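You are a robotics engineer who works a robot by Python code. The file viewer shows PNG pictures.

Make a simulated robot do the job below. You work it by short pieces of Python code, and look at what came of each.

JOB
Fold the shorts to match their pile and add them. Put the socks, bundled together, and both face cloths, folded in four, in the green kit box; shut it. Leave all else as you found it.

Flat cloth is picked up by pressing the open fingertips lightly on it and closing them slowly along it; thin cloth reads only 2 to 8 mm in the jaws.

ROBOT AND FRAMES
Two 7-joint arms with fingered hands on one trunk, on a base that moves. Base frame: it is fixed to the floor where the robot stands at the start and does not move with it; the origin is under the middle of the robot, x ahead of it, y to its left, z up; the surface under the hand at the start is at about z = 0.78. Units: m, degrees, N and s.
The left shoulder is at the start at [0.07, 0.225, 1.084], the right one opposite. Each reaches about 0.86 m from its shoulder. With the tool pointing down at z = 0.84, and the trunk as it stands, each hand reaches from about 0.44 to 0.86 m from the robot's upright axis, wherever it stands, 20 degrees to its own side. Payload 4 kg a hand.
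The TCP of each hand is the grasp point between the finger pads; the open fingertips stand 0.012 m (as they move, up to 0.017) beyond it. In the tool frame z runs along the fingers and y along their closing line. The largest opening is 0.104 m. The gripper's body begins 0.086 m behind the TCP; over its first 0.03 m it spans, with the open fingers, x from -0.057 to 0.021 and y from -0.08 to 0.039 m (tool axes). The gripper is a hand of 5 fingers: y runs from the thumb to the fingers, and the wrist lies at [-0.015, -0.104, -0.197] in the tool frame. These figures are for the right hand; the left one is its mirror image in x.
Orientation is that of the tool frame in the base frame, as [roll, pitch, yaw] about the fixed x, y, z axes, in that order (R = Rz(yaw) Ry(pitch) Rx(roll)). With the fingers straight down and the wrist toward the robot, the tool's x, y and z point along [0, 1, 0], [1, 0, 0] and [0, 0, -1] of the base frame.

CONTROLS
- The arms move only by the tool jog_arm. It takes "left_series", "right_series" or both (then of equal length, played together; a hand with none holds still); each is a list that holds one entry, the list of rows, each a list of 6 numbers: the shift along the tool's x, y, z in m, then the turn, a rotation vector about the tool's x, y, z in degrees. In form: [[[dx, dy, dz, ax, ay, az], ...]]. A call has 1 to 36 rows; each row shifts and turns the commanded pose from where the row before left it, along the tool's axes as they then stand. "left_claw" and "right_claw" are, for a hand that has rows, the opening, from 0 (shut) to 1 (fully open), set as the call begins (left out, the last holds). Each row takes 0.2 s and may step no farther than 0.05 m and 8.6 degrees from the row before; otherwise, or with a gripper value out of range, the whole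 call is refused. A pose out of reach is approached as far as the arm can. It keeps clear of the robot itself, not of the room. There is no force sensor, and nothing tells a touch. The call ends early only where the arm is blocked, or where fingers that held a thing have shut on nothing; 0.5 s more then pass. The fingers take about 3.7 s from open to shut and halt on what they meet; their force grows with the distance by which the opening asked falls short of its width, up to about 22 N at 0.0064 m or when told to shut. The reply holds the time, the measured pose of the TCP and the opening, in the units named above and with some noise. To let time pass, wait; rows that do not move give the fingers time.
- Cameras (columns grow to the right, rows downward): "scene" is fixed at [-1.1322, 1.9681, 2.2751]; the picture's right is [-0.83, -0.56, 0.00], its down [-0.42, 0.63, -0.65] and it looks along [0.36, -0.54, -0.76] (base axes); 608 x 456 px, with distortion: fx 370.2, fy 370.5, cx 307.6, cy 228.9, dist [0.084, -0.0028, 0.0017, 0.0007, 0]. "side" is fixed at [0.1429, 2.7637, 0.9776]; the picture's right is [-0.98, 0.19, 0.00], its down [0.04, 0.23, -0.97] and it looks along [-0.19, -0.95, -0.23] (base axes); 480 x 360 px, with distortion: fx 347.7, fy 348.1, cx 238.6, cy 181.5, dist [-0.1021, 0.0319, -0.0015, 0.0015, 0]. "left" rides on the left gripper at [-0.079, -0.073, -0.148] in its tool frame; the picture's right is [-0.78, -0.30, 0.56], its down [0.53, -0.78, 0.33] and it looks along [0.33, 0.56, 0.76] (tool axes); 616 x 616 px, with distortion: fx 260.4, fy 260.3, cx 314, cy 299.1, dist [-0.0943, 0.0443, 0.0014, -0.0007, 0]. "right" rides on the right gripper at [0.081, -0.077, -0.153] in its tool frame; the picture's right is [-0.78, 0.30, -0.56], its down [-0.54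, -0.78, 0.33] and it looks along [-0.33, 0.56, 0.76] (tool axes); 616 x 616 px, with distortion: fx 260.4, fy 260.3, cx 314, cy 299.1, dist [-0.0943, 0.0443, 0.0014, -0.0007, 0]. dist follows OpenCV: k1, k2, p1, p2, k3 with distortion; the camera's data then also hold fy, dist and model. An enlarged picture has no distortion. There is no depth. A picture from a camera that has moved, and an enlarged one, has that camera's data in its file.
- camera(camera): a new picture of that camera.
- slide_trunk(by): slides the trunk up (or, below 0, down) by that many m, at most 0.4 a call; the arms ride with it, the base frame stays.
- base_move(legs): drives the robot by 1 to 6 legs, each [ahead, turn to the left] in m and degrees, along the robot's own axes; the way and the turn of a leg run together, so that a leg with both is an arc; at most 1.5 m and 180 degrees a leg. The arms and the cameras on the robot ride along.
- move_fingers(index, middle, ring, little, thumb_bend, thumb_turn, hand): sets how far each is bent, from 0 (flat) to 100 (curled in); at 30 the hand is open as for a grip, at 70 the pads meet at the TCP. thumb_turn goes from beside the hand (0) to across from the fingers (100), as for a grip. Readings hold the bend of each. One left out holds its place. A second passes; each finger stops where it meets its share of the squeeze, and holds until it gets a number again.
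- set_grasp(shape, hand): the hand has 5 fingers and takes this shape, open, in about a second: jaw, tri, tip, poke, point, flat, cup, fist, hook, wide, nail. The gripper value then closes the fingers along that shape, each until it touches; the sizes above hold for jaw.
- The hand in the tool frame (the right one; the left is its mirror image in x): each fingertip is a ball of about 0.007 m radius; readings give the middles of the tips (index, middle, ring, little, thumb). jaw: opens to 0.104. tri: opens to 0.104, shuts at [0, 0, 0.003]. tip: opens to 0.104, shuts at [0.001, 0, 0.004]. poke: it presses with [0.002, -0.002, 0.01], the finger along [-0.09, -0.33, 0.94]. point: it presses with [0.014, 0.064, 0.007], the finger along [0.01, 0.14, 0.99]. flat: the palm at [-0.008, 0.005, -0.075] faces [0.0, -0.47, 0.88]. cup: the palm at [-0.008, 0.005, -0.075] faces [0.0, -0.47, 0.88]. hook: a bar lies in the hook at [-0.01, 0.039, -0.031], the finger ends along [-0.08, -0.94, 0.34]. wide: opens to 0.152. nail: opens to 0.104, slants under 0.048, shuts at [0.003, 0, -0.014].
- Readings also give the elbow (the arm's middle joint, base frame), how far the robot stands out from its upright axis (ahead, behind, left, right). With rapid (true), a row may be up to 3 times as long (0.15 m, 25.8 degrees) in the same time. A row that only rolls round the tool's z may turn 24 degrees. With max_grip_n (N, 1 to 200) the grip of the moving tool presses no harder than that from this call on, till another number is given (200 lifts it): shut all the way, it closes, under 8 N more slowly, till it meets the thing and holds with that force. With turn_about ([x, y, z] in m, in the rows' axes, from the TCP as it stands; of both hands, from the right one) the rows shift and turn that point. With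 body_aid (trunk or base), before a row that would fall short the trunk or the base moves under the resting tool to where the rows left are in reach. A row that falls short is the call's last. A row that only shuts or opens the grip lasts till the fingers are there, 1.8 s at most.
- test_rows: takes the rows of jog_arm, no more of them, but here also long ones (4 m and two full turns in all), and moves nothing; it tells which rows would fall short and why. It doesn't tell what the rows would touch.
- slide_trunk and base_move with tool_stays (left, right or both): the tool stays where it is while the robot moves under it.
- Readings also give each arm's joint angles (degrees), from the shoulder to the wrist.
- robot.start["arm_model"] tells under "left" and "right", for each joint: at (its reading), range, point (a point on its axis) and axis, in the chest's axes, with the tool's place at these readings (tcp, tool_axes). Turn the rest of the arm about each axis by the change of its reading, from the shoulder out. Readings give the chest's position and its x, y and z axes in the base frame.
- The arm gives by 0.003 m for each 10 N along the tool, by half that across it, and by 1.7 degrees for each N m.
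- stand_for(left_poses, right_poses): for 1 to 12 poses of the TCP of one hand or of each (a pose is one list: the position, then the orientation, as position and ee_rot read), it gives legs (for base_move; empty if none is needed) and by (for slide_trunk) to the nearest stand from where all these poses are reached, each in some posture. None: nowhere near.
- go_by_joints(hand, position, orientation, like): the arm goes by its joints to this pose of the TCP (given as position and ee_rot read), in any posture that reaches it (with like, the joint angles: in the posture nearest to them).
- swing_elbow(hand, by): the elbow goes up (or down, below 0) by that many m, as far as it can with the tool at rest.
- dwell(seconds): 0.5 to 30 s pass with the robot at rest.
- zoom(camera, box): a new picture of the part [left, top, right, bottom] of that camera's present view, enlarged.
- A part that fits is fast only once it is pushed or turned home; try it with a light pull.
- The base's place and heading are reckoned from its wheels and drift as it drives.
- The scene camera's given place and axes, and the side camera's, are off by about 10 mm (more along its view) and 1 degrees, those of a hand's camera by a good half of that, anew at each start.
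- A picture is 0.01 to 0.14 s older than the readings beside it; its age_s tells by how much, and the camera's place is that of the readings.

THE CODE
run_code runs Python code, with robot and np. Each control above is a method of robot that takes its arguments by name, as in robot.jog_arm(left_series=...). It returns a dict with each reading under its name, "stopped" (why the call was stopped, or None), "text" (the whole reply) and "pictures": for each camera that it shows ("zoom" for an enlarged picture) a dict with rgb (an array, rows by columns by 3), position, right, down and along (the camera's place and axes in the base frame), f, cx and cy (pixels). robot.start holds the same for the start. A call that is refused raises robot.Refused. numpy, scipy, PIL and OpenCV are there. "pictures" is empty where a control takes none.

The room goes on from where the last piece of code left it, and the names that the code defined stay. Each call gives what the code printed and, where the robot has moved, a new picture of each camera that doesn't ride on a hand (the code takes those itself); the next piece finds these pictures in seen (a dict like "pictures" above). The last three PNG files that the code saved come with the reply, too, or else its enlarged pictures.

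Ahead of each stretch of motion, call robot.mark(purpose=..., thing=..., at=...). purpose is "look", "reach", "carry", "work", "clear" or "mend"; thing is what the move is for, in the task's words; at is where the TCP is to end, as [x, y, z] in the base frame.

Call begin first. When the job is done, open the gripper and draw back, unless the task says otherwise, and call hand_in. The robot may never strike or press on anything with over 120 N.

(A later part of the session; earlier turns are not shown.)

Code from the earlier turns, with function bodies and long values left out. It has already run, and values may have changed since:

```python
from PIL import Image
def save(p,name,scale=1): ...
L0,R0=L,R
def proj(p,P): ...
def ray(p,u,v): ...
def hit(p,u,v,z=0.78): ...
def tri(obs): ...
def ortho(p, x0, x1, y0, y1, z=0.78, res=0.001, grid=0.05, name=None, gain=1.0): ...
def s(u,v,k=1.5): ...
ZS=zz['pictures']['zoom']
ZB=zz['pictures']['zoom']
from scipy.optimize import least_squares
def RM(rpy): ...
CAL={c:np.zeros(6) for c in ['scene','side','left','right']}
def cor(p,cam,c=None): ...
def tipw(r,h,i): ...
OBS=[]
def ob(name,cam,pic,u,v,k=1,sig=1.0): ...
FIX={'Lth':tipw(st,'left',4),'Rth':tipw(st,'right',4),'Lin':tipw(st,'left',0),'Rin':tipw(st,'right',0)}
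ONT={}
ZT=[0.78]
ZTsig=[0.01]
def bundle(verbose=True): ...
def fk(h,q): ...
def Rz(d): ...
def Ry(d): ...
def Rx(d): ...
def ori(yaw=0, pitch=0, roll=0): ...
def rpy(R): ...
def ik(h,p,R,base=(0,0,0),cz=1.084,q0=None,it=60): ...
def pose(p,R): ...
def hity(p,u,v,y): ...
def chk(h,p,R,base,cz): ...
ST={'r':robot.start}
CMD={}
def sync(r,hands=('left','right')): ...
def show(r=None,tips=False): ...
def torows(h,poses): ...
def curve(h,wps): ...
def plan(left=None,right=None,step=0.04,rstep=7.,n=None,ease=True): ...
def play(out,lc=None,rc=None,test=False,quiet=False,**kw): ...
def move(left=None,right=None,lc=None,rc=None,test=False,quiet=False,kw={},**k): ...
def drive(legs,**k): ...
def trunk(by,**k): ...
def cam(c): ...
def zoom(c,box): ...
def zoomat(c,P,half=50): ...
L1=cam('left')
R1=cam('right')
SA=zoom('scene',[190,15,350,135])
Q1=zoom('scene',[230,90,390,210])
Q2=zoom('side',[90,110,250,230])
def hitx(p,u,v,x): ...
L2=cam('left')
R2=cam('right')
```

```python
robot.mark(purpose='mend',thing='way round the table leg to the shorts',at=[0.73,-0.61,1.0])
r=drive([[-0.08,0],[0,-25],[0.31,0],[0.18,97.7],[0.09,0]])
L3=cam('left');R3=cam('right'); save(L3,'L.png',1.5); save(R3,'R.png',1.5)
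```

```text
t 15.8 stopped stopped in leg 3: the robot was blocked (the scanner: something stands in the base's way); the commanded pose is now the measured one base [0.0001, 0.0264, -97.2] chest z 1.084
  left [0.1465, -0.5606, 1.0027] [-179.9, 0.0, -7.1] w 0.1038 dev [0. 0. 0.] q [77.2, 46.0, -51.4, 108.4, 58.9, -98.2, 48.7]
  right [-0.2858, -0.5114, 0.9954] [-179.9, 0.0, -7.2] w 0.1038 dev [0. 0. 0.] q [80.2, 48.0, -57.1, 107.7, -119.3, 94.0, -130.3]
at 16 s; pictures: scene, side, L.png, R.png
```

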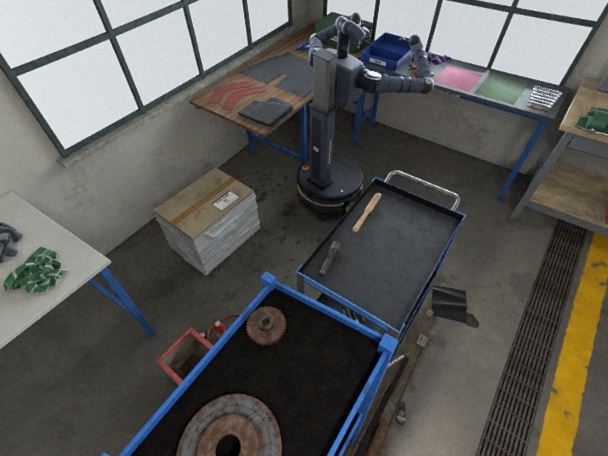

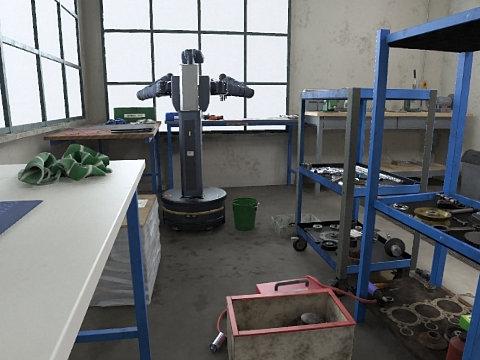

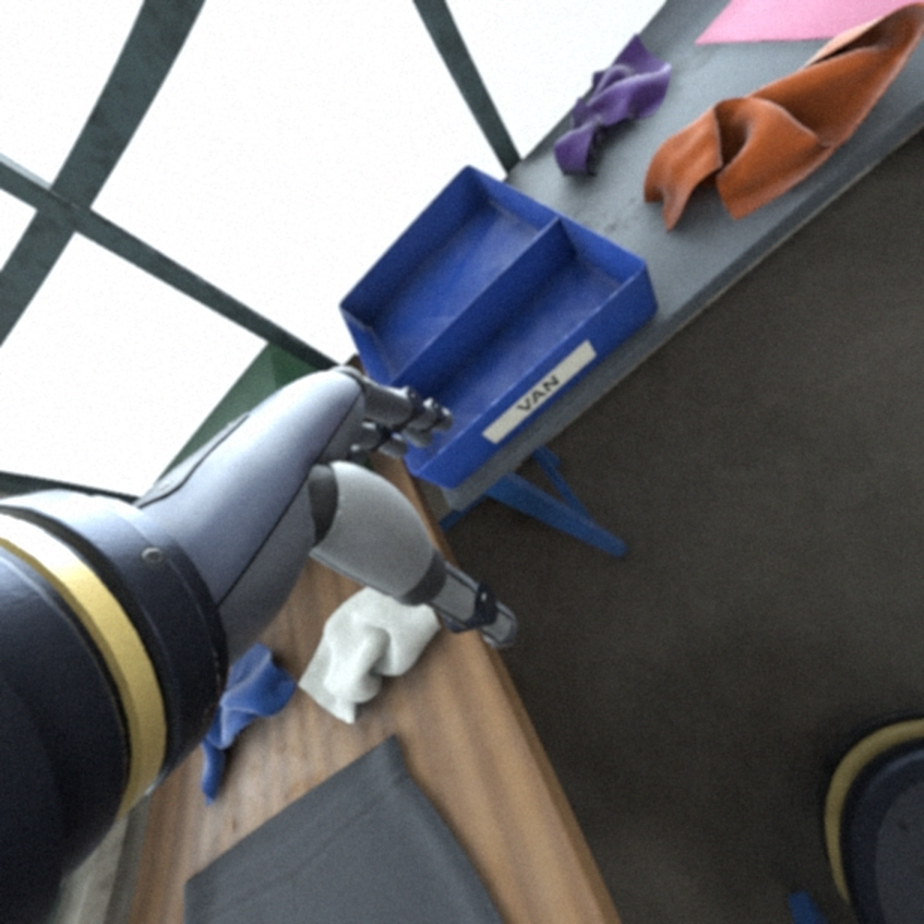

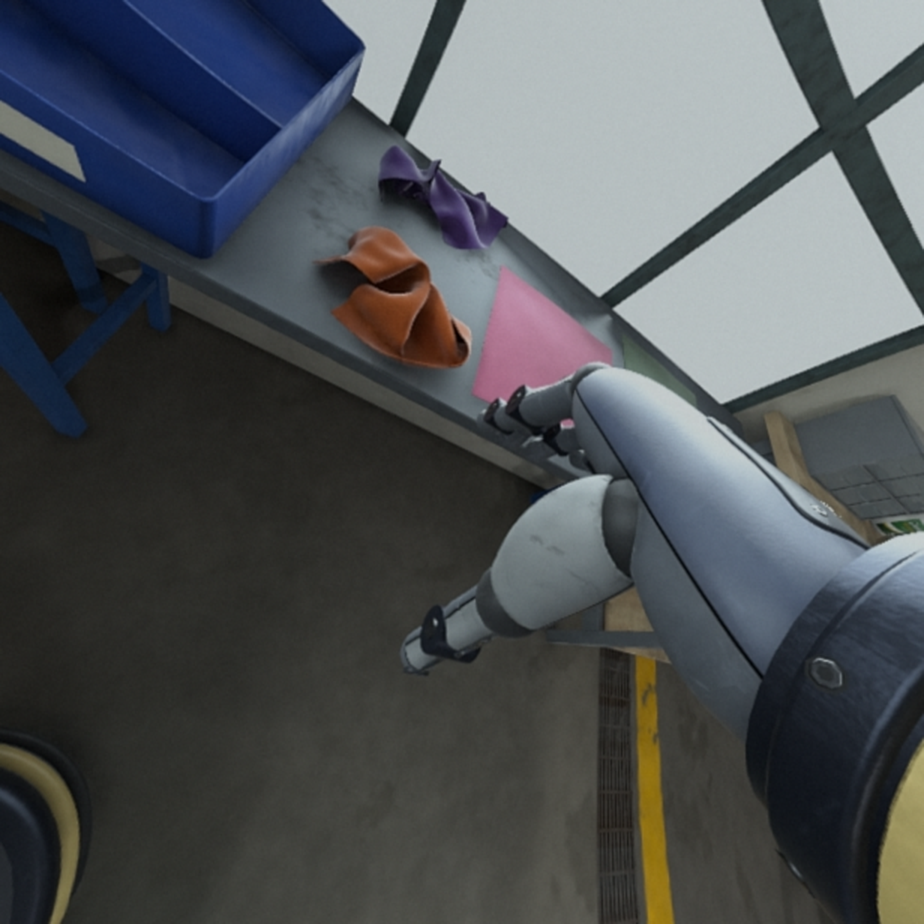

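```python
print(ST['r']['text'])
for uv in [(790,897),(808,893),(620,552)]: print(hit(cor(L3,'left'),*s(*uv,1.5),0))
print('rim',[hit(cor(L3,'left'),*s(*uv,1.5),0.17) for uv in [(824,820),(845,905),(870,735)]])
print('R bench leg',hit(cor(R3,'right'),*s(75,430,1.5),0))
save(zoom('scene',[270,130,400,228]),'z1.png',1.8)
save(zoom('side',[135,165,275,270]),'z2.png',2)
save(zoom('left',[466,466,616,616]),'z3.png',1)
```

```text
clock: 15.8
left_position: [0.1465, -0.5606, 1.0027]
left_ee_rot: [-179.9, 0.0, -7.1]
left_width: 0.1038
left_shape: jaw
left_bend: [30.0, 30.0, 30.0, 30.0, 30.0, 97.0]
left_fingertips: [[-0.0066, 0.0572, 0.0033], [0.0111, 0.0593, 0.004], [0.0278, 0.0604, -0.0003], [0.0428, 0.0569, -0.0182], [0.0005, -0.0598, 0.0017]]
left_joint angles: [77.2, 46.0, -51.4, 108.4, 58.9, -98.2, 48.7]
left_elbow: [0.412, -0.335, 1.043]
right_position: [-0.2858, -0.5114, 0.9954]
right_ee_rot: [-179.9, 0.0, -7.2]
right_width: 0.1038
right_shape: jaw
right_bend: [30.0, 30.0, 30.0, 30.0, 30.0, 97.0]
right_fingertips: [[0.0058, 0.0584, 0.0027], [-0.0107, 0.0589, 0.0039], [-0.0279, 0.0585, 0.0004], [-0.0436, 0.0565, -0.0192], [-0.0004, -0.0591, 0.002]]
right_joint angles: [80.2, 48.0, -57.1, 107.7, -119.3, 94.0, -130.3]
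right_elbow: [-0.491, -0.216, 1.055]
trunk travel left (down, up): [-0.579, 0.361]
robot x, y, heading: [0.0001, 0.0264, -97.2]
stands out: [0.65, 0.27, 0.53, 0.54]
chest position: [0.0024, 0.0262, 1.084]
chest axes: [[-0.125, -0.9922, -0.0002], [0.9922, -0.125, 0.0], [0.0, -0.0002, 1.0]]
stopped in leg 3: the robot was blocked (the scanner: something stands in the base's way); the commanded pose is now the measured one
[ 0.3293 -0.0608 -0.    ]
[ 0.2969 -0.0602  0.    ]
[ 0.2085 -0.7259  0.    ]
rim [array([ 0.1747, -0.1729,  0.17  ]), array([ 0.2281, -0.1051,  0.17  ]), array([ 0.0312, -0.2352,  0.17  ])]
R bench leg [ 0.2235 -0.7367  0.    ]
at 16 s; pictures: z1.png, z2.png, z3.png
```

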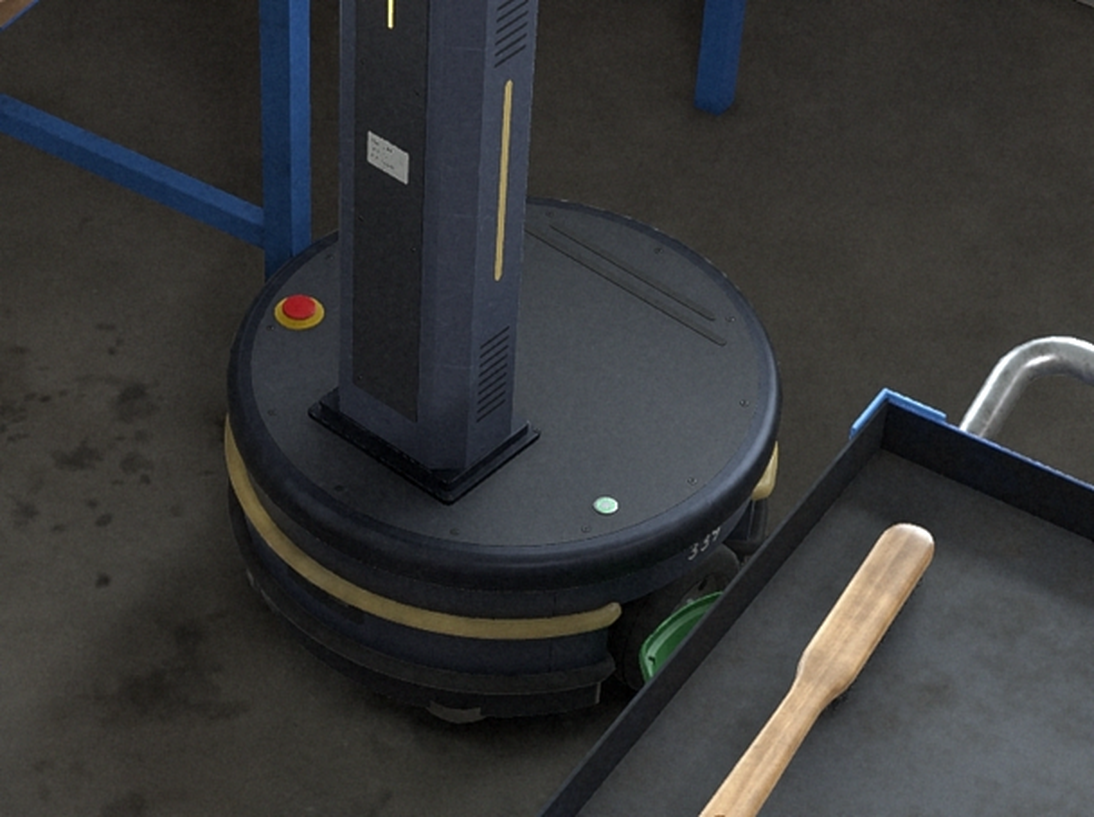

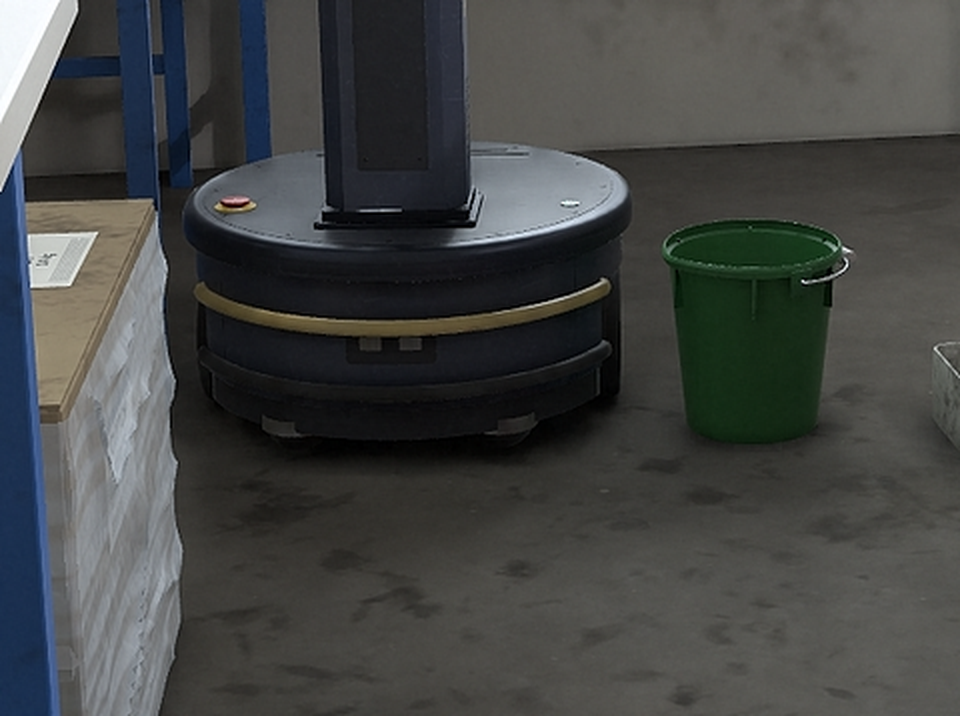

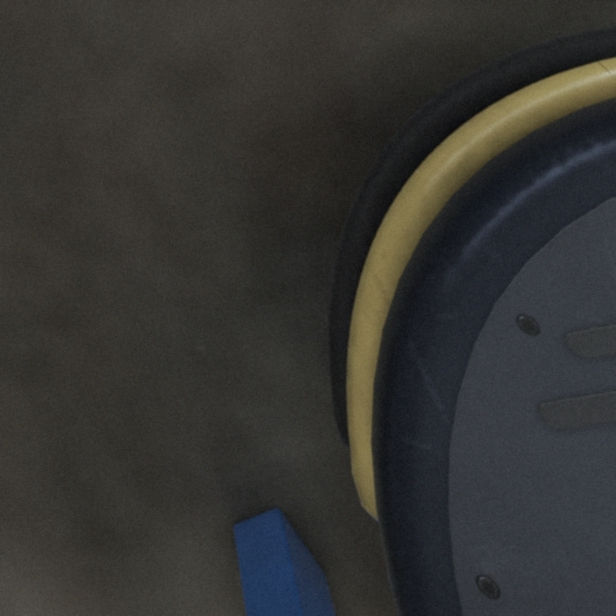

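```python
robot.mark(purpose='mend',thing='way round the table leg to the shorts',at=[0.73,-0.61,1.0])
r=drive([[0,-18],[0.2,0],[0.325,115.2],[0.10,0]])
L4=cam('left');R4=cam('right'); save(L4,'L.png',1.5); save(R4,'R.png',1.5)
```

```text
t 24.5 stopped None base [0.1674, -0.3831, -2.1] chest z 1.084
  left [0.7354, -0.1845, 1.0034] [180.0, 0.0, 88.1] w 0.1038 dev [0. 0. 0.] q [77.2, 45.9, -51.4, 108.4, 58.8, -98.3, 48.7]
  right [0.726, -0.6195, 0.9958] [-179.9, 0.0, 88.1] w 0.1038 dev [0. 0. 0.] q [80.2, 48.0, -57.2, 107.7, -119.3, 94.0, -130.3]
at 24 s; pictures: scene, side, L.png, R.png
```

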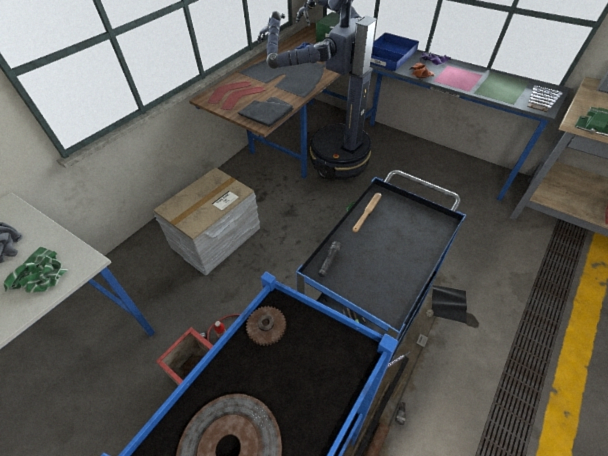

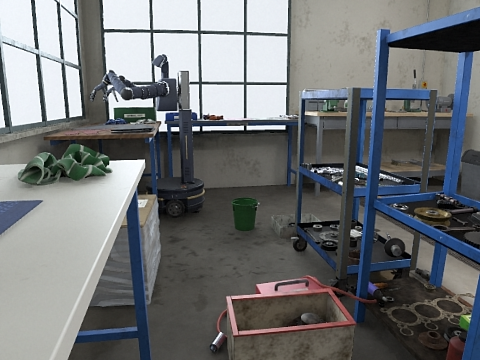

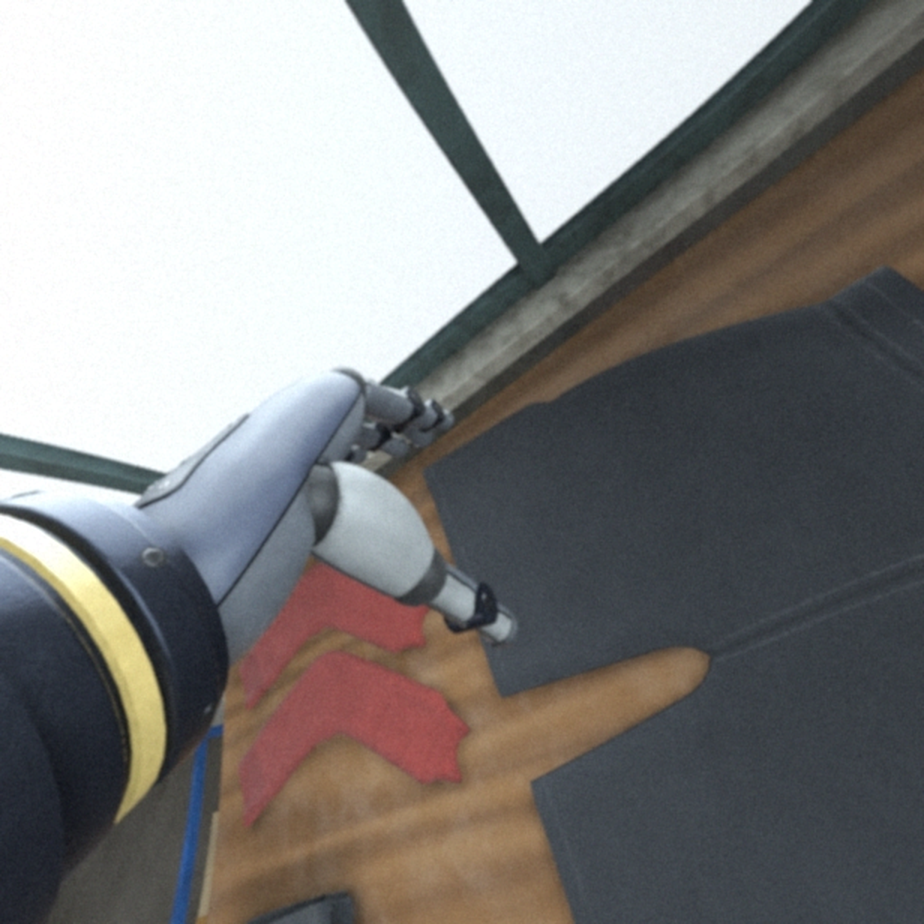

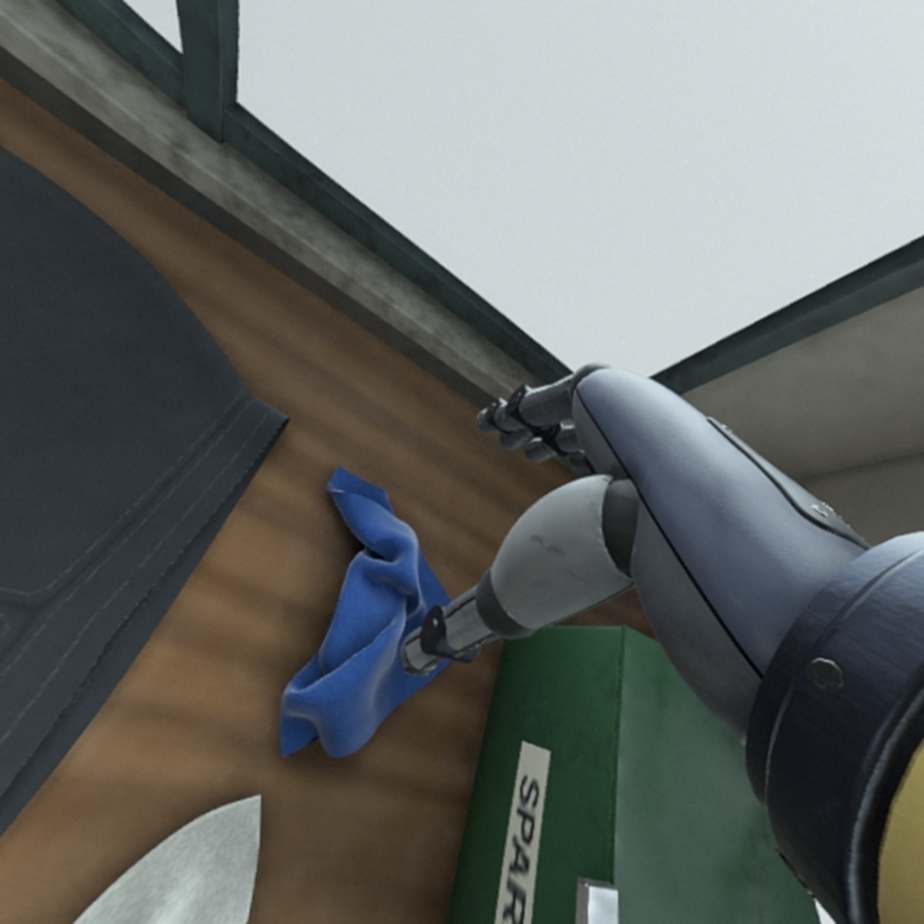

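```python
DR={}  # stand -> (dx,dy,dth) odometry -> world
BXY={}
def tag(pics,name,b):
    DR.setdefault(name,np.zeros(3)); BXY[name]=np.array([b[0],b[1],0.])
    for p in pics: p['stand']=name
tag([L1,R1],'s1',(0.028,-0.045)); tag([L2,R2],'s2',(0.027,-0.041)); tag([L3,R3],'s3',(0,0.026)); tag([L4,R4],'s4',(0.167,-0.383))
def o2w(q,name,d=None,inv=False):
    d=DR[name] if d is None else d; b=BXY[name]; Rr=Rz(np.degrees(d[2])); t=b+[d[0],d[1],0]-Rr@b
    if inv: Rr,t=Rr.T,-Rr.T@t
    if not isinstance(q,dict): return np.asarray(q)@Rr.T+t
    q=dict(q); q['position']=Rr@q['position']+t
    for k in ('right','down','along'): q[k]=Rr@q[k]
    return q
def corw(p,c,C=None,D=None):
    q=cor(p,c,C)
    return o2w(q,p['stand'],None if D is None else D[p['stand']]) if 'stand' in p else q
def bundle(verbose=True):
    names=sorted({o[0] for o in OBS}-set(FIX))
    names=[n for n in names if n in ONT or sum(o[0]==n for o in OBS)>1]
    O=[o for o in OBS if o[0] in names or o[0] in FIX]
    X0=[]
    for n in names:
        os_=[o for o in O if o[0]==n]
        if n in ONT: X0.append(hit(corw(os_[0][2],os_[0][1]),os_[0][3],os_[0][4],ZT[0]))
        else: X0.append(tri([(corw(o[2],o[1]),o[3],o[4]) for o in os_])[0])
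    cams=list(CAL); sts=list(DR); k0=24+3*len(sts)
    x0=np.concatenate([CAL[c] for c in cams]+[DR[t] for t in sts]+[np.ravel(X0),[ZT[0]]])
    groups={}
    for i,o in enumerate(O): groups.setdefault(id(o[2]),[]).append(i)
    UV=np.array([o[3:5] for o in O]); SG=np.array([o[5] for o in O])
    def f(x):
        C={c:x[6*i:6*i+6] for i,c in enumerate(cams)}; D={t:x[24+3*i:27+3*i] for i,t in enumerate(sts)}
        P=dict(zip(names,x[k0:-1].reshape(-1,3))); P.update(FIX)
        E=np.zeros((len(O),2))
        for g in groups.values():
            o=O[g[0]]; E[g]=proj(corw(o[2],o[1],C[o[1]],D),np.array([P[O[i][0]] for i in g]))-UV[g]
        r=list((E/SG[:,None]).ravel())
        for c in cams:
            k=1 if c in('scene','side') else 0.6
            r+=list(C[c][:3]/(k*np.array([.008,.008,.016])))+list(C[c][3:]/(k*np.radians(0.8)))
        for t in sts: r+=list(D[t]/[0.03,0.03,0.05])
        for n in ONT:
            if n in P: r.append((P[n][2]-x[-1]-ONT[n])/0.002)
        r.append((x[-1]-ZT[0])/ZTsig[0])
        return np.nan_to_num(np.array(r),nan=100)
    so=least_squares(f,x0,loss='soft_l1',f_scale=2,x_scale=0.01,max_nfev=40)
    for i,c in enumerate(cams): CAL[c]=so.x[6*i:6*i+6]
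    for i,t in enumerate(sts): DR[t]=so.x[24+3*i:27+3*i]
    P=dict(zip(names,so.x[k0:-1].reshape(-1,3)))
    for c in cams: print(c,np.round(CAL[c][:3],4),np.round(np.degrees(CAL[c][3:]),2))
    for t in sts: print(t,DR[t][:2],round(np.degrees(DR[t][2]),2))
    print('table',so.x[-1])
    if verbose:
        for n in names: print(n,np.round(P[n],4))
    r=f(so.x)
    print([(o[0],o[1],o[2].get('stand'),np.round(r[2*i:2*i+2]*o[5],1).tolist()) for i,o in enumerate(O) if np.abs(r[2*i:2*i+2]).max()>1.3])
    return P
for n,u,v in [('hemFO',425,468),('hemFI',501,696),('hemNI',531,780),('crotch',710,659),('t3',470,731),('t4',460,781),('cuffNn',250,827),('cuffFn',249,709),('waistF',885,265),('notch',826,301)]: ob(n,'left',L4,u,v,1.5,1.2)
for n,u,v in [('waistF',289,419),('notch',250,396),('wh1',260,795),('boxTFL',623,626),('tabL',615,884)][:4]: ob(n,'right',R4,u,v,1.5,1.2)
ob('waistF','scene',ZB,307,424,2,1.5); ONT['waistF']=0.004; ONT['notch']=0.004
for n,u,v in [('boxBFR',592,296),('boxTFR',546,196),('boxTBR',516,87),('boxTFL',287,361),('waistN',565,557),('waistF',309,599),('wh1',446,481),('wh2',520,532),('wh3',641,392),('crotch',413,910),('tNR',582,152),('binFL',722,265),('binBL',607,64),('benchFL',719,330)]: ob(n,'left',L2,u,v,1.5,1.3)
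for n,u,v in [('boxBFR',227,207),('boxTFR',235,42),('boxTBR',423,65),('wh3',71,259),('binFL',209,261),('binBL',470,181),('benchFL',178,313),('pinkFL',619,713),('pinkFR',743,843)]: ob(n,'right',R2,u,v,1.5,1.3)
for n,u,v in [('binFL',399,426),('binBL',604,338),('benchFL',343,453),('tNR',546,333)]: ob(n,'right',R1,u,v,1.5,1.5)
ONT['tNR']=0
for c in CAL: CAL[c]=np.zeros(6)
PTS=bundle()
```

```text
scene [-0.001  -0.0009  0.0042] [-0.93 -0.73 -0.48]
side [-0.0001 -0.0002 -0.0006] [ 0.53 -0.47  0.08]
left [ 0.0028  0.0052 -0.0184] [ 0.19  0.6  -0.29]
right [0.0032 0.0024 0.005 ] [-0.23 -0.19  0.18]
s1 [-0.0025 -0.0032] -0.93
s2 [-0.0024 -0.002 ] -1.3
s3 [-0.  0.] 0.0
s4 [-0.0136 -0.007 ] -0.58
table 0.7783485352884485
benchFL [ 0.2234 -0.7002  0.8058]
binBL [ 0.2153 -1.116   0.8637]
binFL [ 0.2135 -0.7189  0.8705]
boxBFL [ 0.7227 -0.836   0.778 ]
boxBFR [ 0.3257 -0.8348  0.7791]
boxTBR [ 0.3239 -1.0769  0.9291]
boxTFL [ 0.7233 -0.8345  0.9293]
boxTFR [ 0.322  -0.8312  0.932 ]
crotch [ 0.6141 -0.2417  0.7817]
cuffFn [0.7655 0.3668 0.7836]
cuffNn [0.6335 0.3661 0.7833]
hemFI [ 0.6506 -0.0529  0.7814]
hemFO [ 0.9305 -0.052   0.7831]
hemNI [ 0.5801 -0.0522  0.7803]
hemNO [ 0.3017 -0.0555  0.7833]
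labBL [ 0.6242 -0.8325  0.8348]
labBR [ 0.4228 -0.8308  0.8372]
notch [ 0.8128 -0.4932  0.7838]
pileFL [0.5546 0.3875 0.8026]
t1 [ 0.7659 -0.0051  0.781 ]
t2 [0.7291 0.0215 0.7816]
t3 [ 0.6356 -0.0046  0.7805]
t4 [0.5992 0.0215 0.7817]
tFL [0.9639 0.4473 0.7788]
tNL [0.2741 0.4448 0.7783]
tNR [ 0.2759 -1.1237  0.7783]
tabL [ 0.5755 -0.8077  0.9314]
tabR [ 0.4737 -0.8072  0.9299]
waistF [ 0.809  -0.5334  0.7892]
waistN [ 0.4166 -0.5334  0.7836]
wh1 [ 0.5495 -0.6467  0.7936]
wh2 [ 0.4568 -0.5624  0.8024]
wh3 [ 0.3063 -0.6791  0.7844]
wh4 [ 0.3662 -0.7132  0.7826]
[('t3', 'left', None, [1.7, -0.3]), ('tNL', 'scene', None, [1.0, -3.5]), ('tNL', 'scene', None, [-0.5, 4.8]), ('hemFO', 'left', 's1', [-0.5, -2.5]), ('boxTBR', 'right', 's1', [-0.0, 2.2]), ('wh2', 'right', 's1', [-0.7, 1.8]), ('hemFO', 'left', 's4', [-0.7, 2.2]), ('wh2', 'left', 's2', [-2.0, -0.3]), ('benchFL', 'right', 's1', [5.0, -1.5])]
at 24 s; pictures: none, as the robot has not moved
```

```python
ZTB=0.778
a=ortho(cor(L4,'left'),0.55,1.0,-0.62,0.05,z=0.782,res=0.0007,gain=1.5,name='oL.png')
a=ortho(cor(R4,'right'),0.55,1.0,-0.72,-0.25,z=0.782,res=0.0007,gain=1.5,name='oR.png')
for n in ['hemFO','hemFI','hemNI','hemNO','crotch','notch','waistF','waistN']: print(n,o2w(PTS[n],'s4',inv=True))
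move(left=[([0.91,-0.085,0.85],ori(0))],right=[([0.80,-0.475,0.85],ori(0))],test=True)
```

```text
hemFO [ 0.9406 -0.0372  0.7831]
hemFI [ 0.6607 -0.0409  0.7814]
hemNI [ 0.5902 -0.0409  0.7803]
hemNO [ 0.3119 -0.0471  0.7833]
crotch [ 0.6262 -0.23    0.7817]
notch [ 0.8274 -0.4795  0.7838]
waistF [ 0.824  -0.5197  0.7892]
waistN [ 0.4316 -0.5237  0.7836]
every row is in reach
left fingertips at the last pose, as now bent (base frame): [[0.968, -0.091, 0.846], [0.969, -0.074, 0.845], [0.97, -0.057, 0.849], [0.967, -0.042, 0.868], [0.851, -0.085, 0.847]]
right fingertips at the last pose, as now bent (base frame): [[0.859, -0.469, 0.847], [0.86, -0.486, 0.846], [0.86, -0.503, 0.85], [0.858, -0.518, 0.869], [0.742, -0.475, 0.848]]
at 24 s; pictures: scene, side, oL.png, oR.png
```

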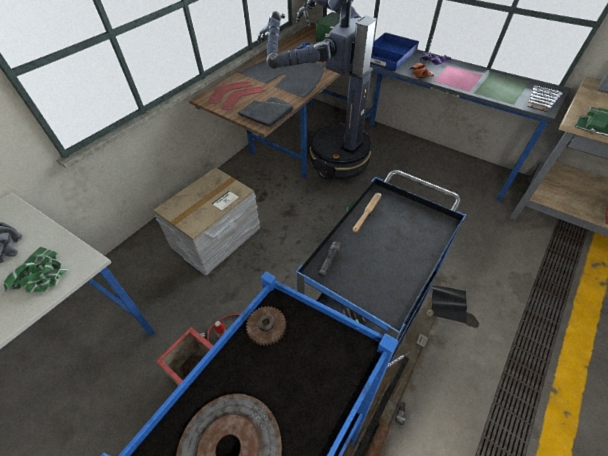

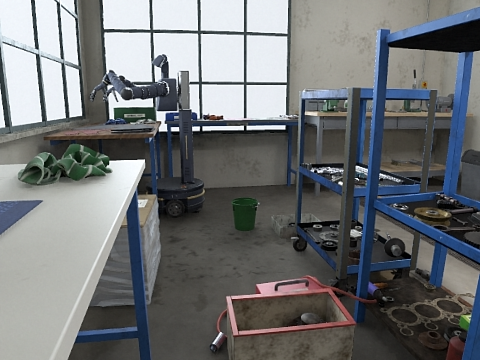

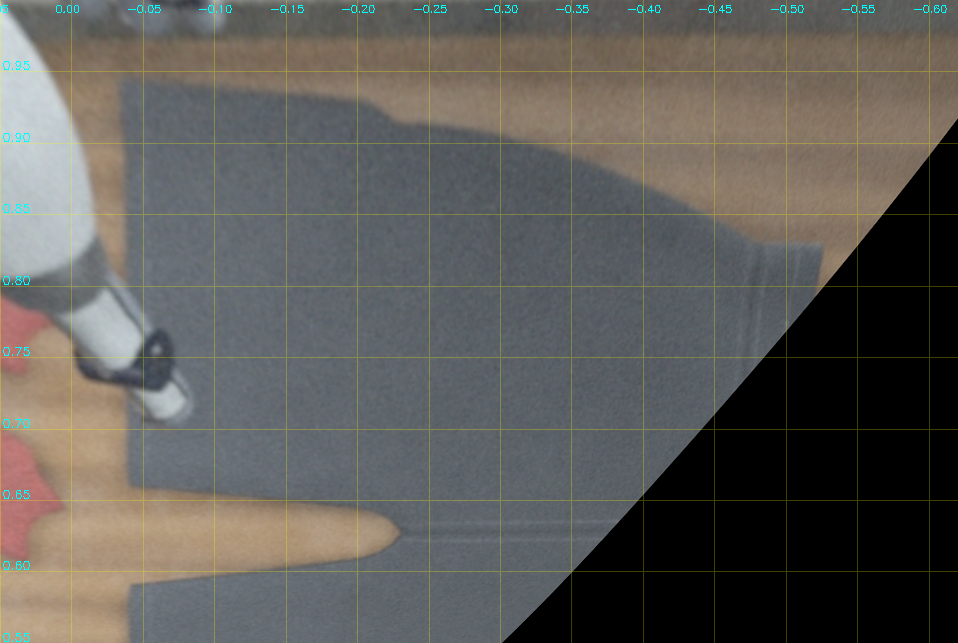

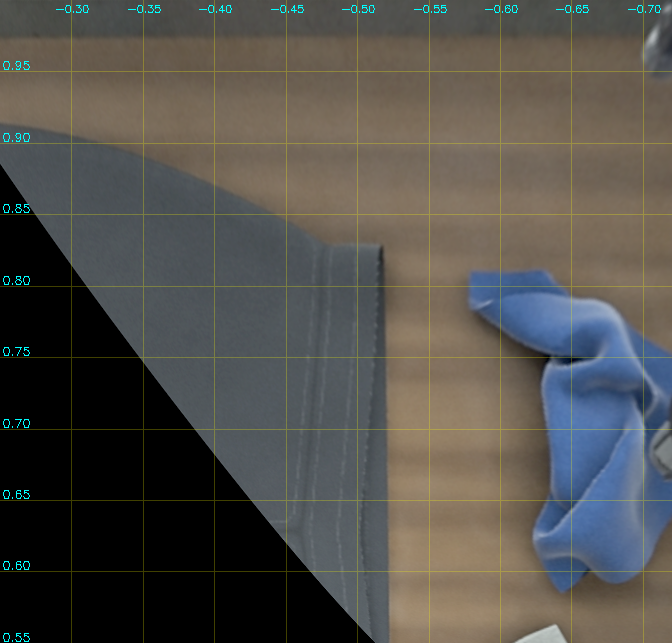

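```python
robot.mark(purpose='reach',thing='shorts',at=[0.903,-0.082,0.83])
r=move(left=[([0.87,-0.10,0.92],ori(0)),([0.903,-0.082,0.83],ori(0))],right=[([0.78,-0.50,0.92],ori(0)),([0.792,-0.47,0.83],ori(0))],lc=0.46,rc=0.46,step=0.03)
show(tips=True)
L5=cam('left');R5=cam('right'); save(L5,'L.png',1.5); save(R5,'R.png',1.5)
```

```text
t 27.2 stopped None base [0.1674, -0.3831, -2.1] chest z 1.0831
  left [0.9038, -0.0816, 0.8294] [-180.0, 0.0, 90.1] w 0.0468 dev [ 0.8  0.4 -0.6] q [67.3, 37.6, -55.8, 62.8, 51.6, -63.8, 22.1]
  right [0.7927, -0.4691, 0.8291] [-179.8, -0.1, 89.9] w 0.0468 dev [ 0.7  0.9 -0.9] q [70.1, 24.5, -71.9, 89.9, -139.8, 79.8, -120.4]
t 27.2 stopped None base [0.1674, -0.3831, -2.1] chest z 1.0831
  left [0.9038, -0.0816, 0.8294] [-180.0, 0.0, 90.1] w 0.0468 dev [ 0.8  0.4 -0.6] q [67.3, 37.6, -55.8, 62.8, 51.6, -63.8, 22.1]
     [52.0, 52.0, 52.0, 52.0, 52.0, 100.0] [[-0.0066, 0.0306, 0.0043], [0.011, 0.0317, 0.0034], [0.028, 0.0308, 0.0003], [0.0422, 0.0325, -0.0112], [0.0002, -0.0319, 0.0031]]
  right [0.7927, -0.4691, 0.8291] [-179.8, -0.1, 89.9] w 0.0468 dev [ 0.7  0.9 -0.9] q [70.1, 24.5, -71.9, 89.9, -139.8, 79.8, -120.4]
     [52.0, 52.0, 51.0, 52.0, 52.0, 100.0] [[0.0057, 0.03, 0.0039], [-0.0107, 0.0313, 0.004], [-0.0266, 0.0319, 0.0001], [-0.0422, 0.0331, -0.0123], [0.0003, -0.0326, 0.0026]]
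at 27 s; pictures: scene, side, L.png, R.png
```

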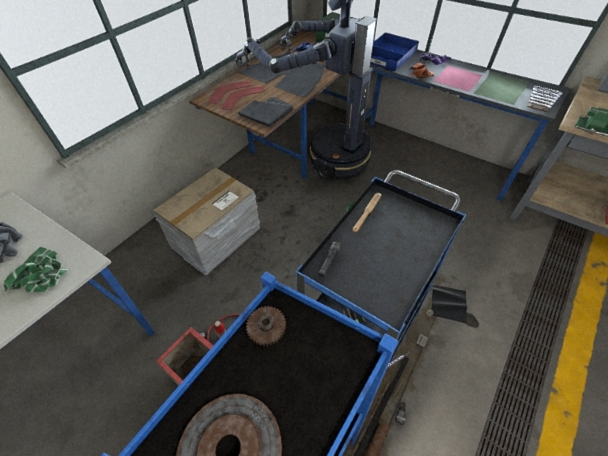

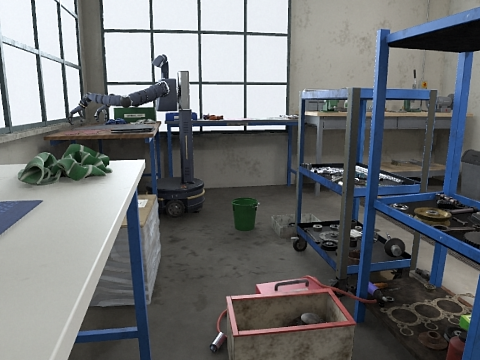

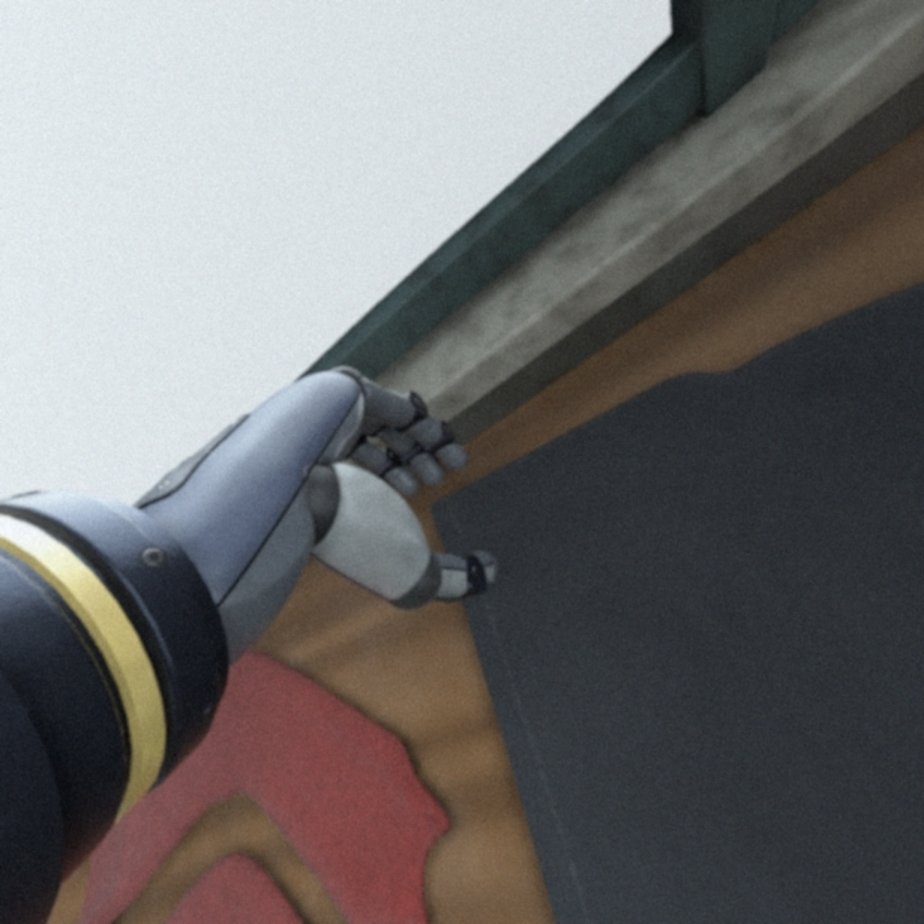

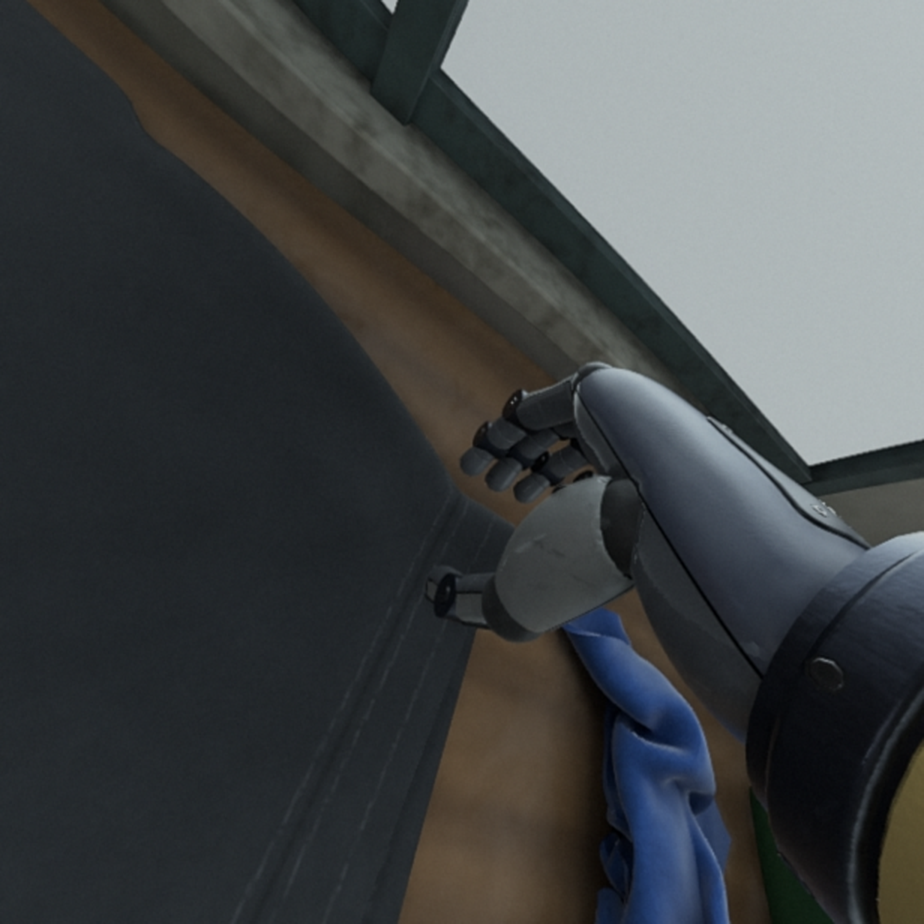

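```python
for uv in [(431,508),(500,472),(560,440)]: print('L edge',hit(cor(L5,'left'),*s(*uv,1.5),0.783))
for uv in [(420,432),(452,484),(510,521)]: print('R edge',hit(cor(R5,'right'),*s(*uv,1.5),0.783))
robot.mark(purpose='reach',thing='shorts',at=[0.903,-0.082,0.79])
r=move(left=[([0.902,-0.082,0.794],None)],right=[([0.791,-0.47,0.794],None)],step=0.012)
show(tips=True)
```

```text
L edge [ 0.9421 -0.0344  0.783 ]
L edge [ 0.937  -0.0915  0.783 ]
L edge [ 0.9334 -0.1347  0.783 ]
R edge [ 0.8494 -0.4424  0.783 ]
R edge [ 0.8305 -0.4745  0.783 ]
R edge [ 0.8301 -0.5222  0.783 ]
t 28.4 stopped None base [0.1674, -0.3831, -2.1] chest z 1.0831
  left [0.9024, -0.0816, 0.7937] [-180.0, 0.0, 90.1] w 0.0468 dev [ 0.4  0.4 -0.3] q [64.1, 36.9, -55.9, 61.5, 50.3, -60.1, 22.3]
  right [0.7917, -0.47, 0.7942] [-179.9, 0.0, 89.9] w 0.0471 dev [0.7 0.  0.2] q [67.3, 24.6, -73.9, 88.8, -142.5, 76.2, -119.2]
t 28.4 stopped None base [0.1674, -0.3831, -2.1] chest z 1.0831
  left [0.9024, -0.0816, 0.7937] [-180.0, 0.0, 90.1] w 0.0468 dev [ 0.4  0.4 -0.3] q [64.1, 36.9, -55.9, 61.5, 50.3, -60.1, 22.3]
     [52.0, 52.0, 52.0, 52.0, 52.0, 100.0] [[-0.0066, 0.0306, 0.0043], [0.011, 0.0317, 0.0034], [0.028, 0.0308, 0.0003], [0.0422, 0.0325, -0.0112], [0.0002, -0.0319, 0.0031]]
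  right [0.7917, -0.47, 0.7942] [-179.9, 0.0, 89.9] w 0.0471 dev [0.7 0.  0.2] q [67.3, 24.6, -73.9, 88.8, -142.5, 76.2, -119.2]
     [52.0, 52.0, 51.0, 52.0, 52.0, 100.0] [[0.0057, 0.0312, 0.0042], [-0.0107, 0.0313, 0.004], [-0.0266, 0.0319, 0.0001], [-0.0422, 0.0331, -0.0123], [0.0003, -0.0326, 0.0026]]
at 28 s; pictures: scene, side
```

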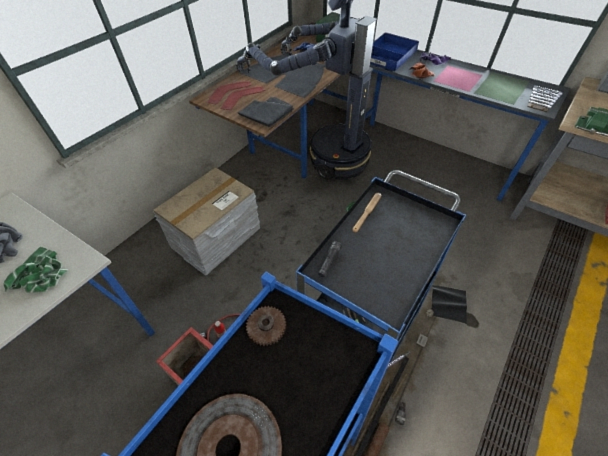

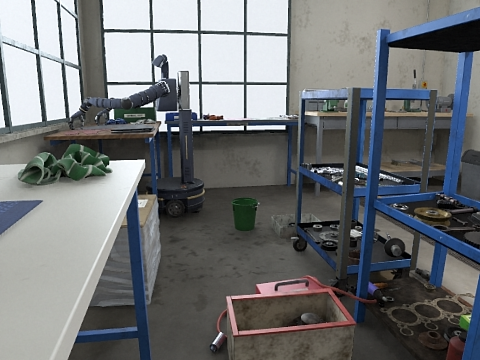

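```python
r=move(left=[([0.902,-0.082,0.790],None)],right=[([0.791,-0.47,0.790],None)],n=2,quiet=True)
show(tips=True)
def handzoom(name='H.png',g=1.5,bl=[200,215,420,435],br=[200,215,420,435]):
    a=zoom('left',bl)['rgb'];b=zoom('right',br)['rgb']
    im=np.hstack([a,b]).astype(float); im=(255*(im/255)**(1/g)).astype('uint8'); Image.fromarray(im).save(name)
handzoom()
```

```text
t 29.3 stopped None base [0.1674, -0.3831, -2.1] chest z 1.0832
  left [0.9024, -0.0816, 0.7928] [179.9, 0.0, 90.1] w 0.0471 dev [0.4 0.4 2.8] q [64.0, 36.8, -55.9, 61.1, 50.2, -59.8, 22.2]
     [52.0, 52.0, 52.0, 52.0, 51.0, 100.0] [[-0.0066, 0.0306, 0.0043], [0.011, 0.0317, 0.0034], [0.028, 0.0308, 0.0003], [0.0422, 0.0325, -0.0112], [0.0002, -0.0319, 0.0031]]
  right [0.7917, -0.47, 0.793] [179.9, -0.1, 89.9] w 0.0471 dev [0.7 0.  3. ] q [67.1, 24.6, -74.0, 88.7, -142.8, 75.9, -119.0]
     [52.0, 52.0, 51.0, 52.0, 51.0, 100.0] [[0.0054, 0.0293, 0.0036], [-0.0107, 0.0313, 0.004], [-0.0266, 0.0319, 0.0001], [-0.0422, 0.0331, -0.0123], [0.0003, -0.0326, 0.0026]]
at 29 s; pictures: scene, side, H.png
```

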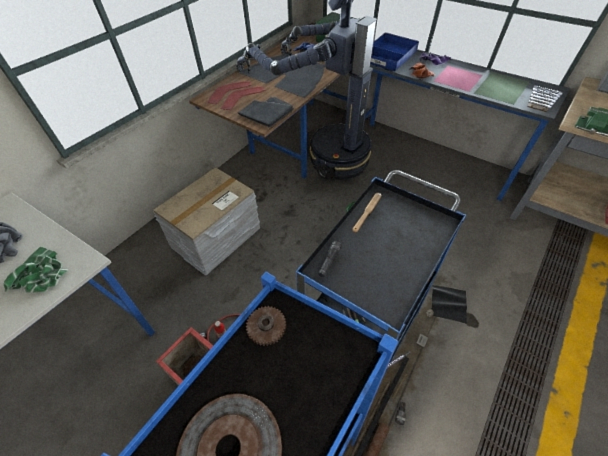

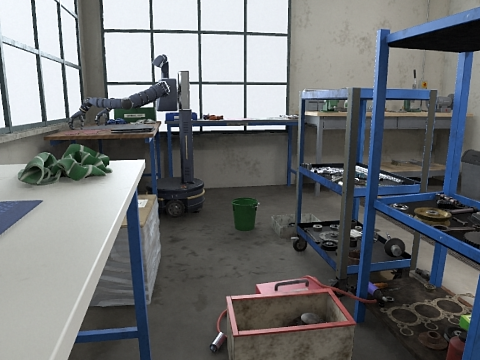

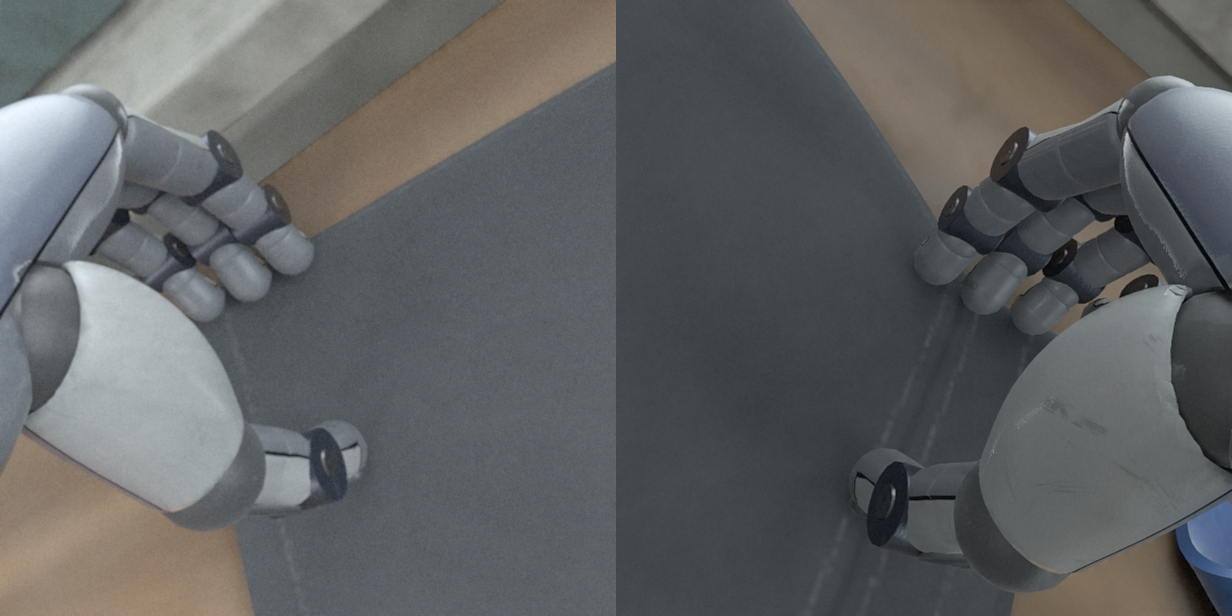

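```python
def pinch(spec,z=None,n=8,hold=3,**kw):
    # spec: hand -> shift along the closing line while closing (m, + toward the fingers)
    out={}
    for h,d in spec.items():
        p,R=CMD[h]; q=p.copy()
        if z is not None: q[2]=z[h] if isinstance(z,dict) else z
        y=R[:,1].copy(); y[2]=0; y/=np.linalg.norm(y)
        out[h]=[(q+y*d*min(1,(i+1)/n),R) for i in range(n+hold)]
    return play(out,lc=0 if 'left' in spec else None,rc=0 if 'right' in spec else None,quiet=True,**kw)
robot.mark(purpose='work',thing='shorts',at=[0.882,-0.082,0.792])
r=pinch({'left':-0.02,'right':-0.02},z=0.7913)
show(tips=True); handzoom()
```

```text
t 32.1 stopped None base [0.1674, -0.3831, -2.1] chest z 1.0831
  left [0.8818, -0.0833, 0.7932] [179.9, 0.1, 90.1] w 0.0 dev [-0.2 -1.3  1.9] q [61.6, 40.3, -55.5, 68.6, 49.4, -61.5, 25.9]
     [70.0, 71.0, 72.0, 72.0, 68.0, 100.0] [[-0.0045, 0.0033, 0.0043], [0.0114, 0.0019, 0.0033], [0.0281, 0.0, 0.0005], [0.0431, 0.0014, -0.0124], [-0.0009, -0.0115, 0.0024]]
  right [0.7717, -0.4689, 0.7946] [179.9, -0.2, 89.9] w 0.0 dev [0.7 1.1 3.3] q [66.5, 26.3, -74.3, 93.7, -143.4, 78.1, -116.5]
     [69.0, 70.0, 71.0, 72.0, 70.0, 100.0] [[0.0061, 0.0034, 0.0041], [-0.01, 0.0046, 0.0052], [-0.028, 0.0009, 0.0008], [-0.0434, 0.0013, -0.0119], [-0.0003, -0.0132, 0.0048]]
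at 32 s; pictures: scene, side, H.png
```

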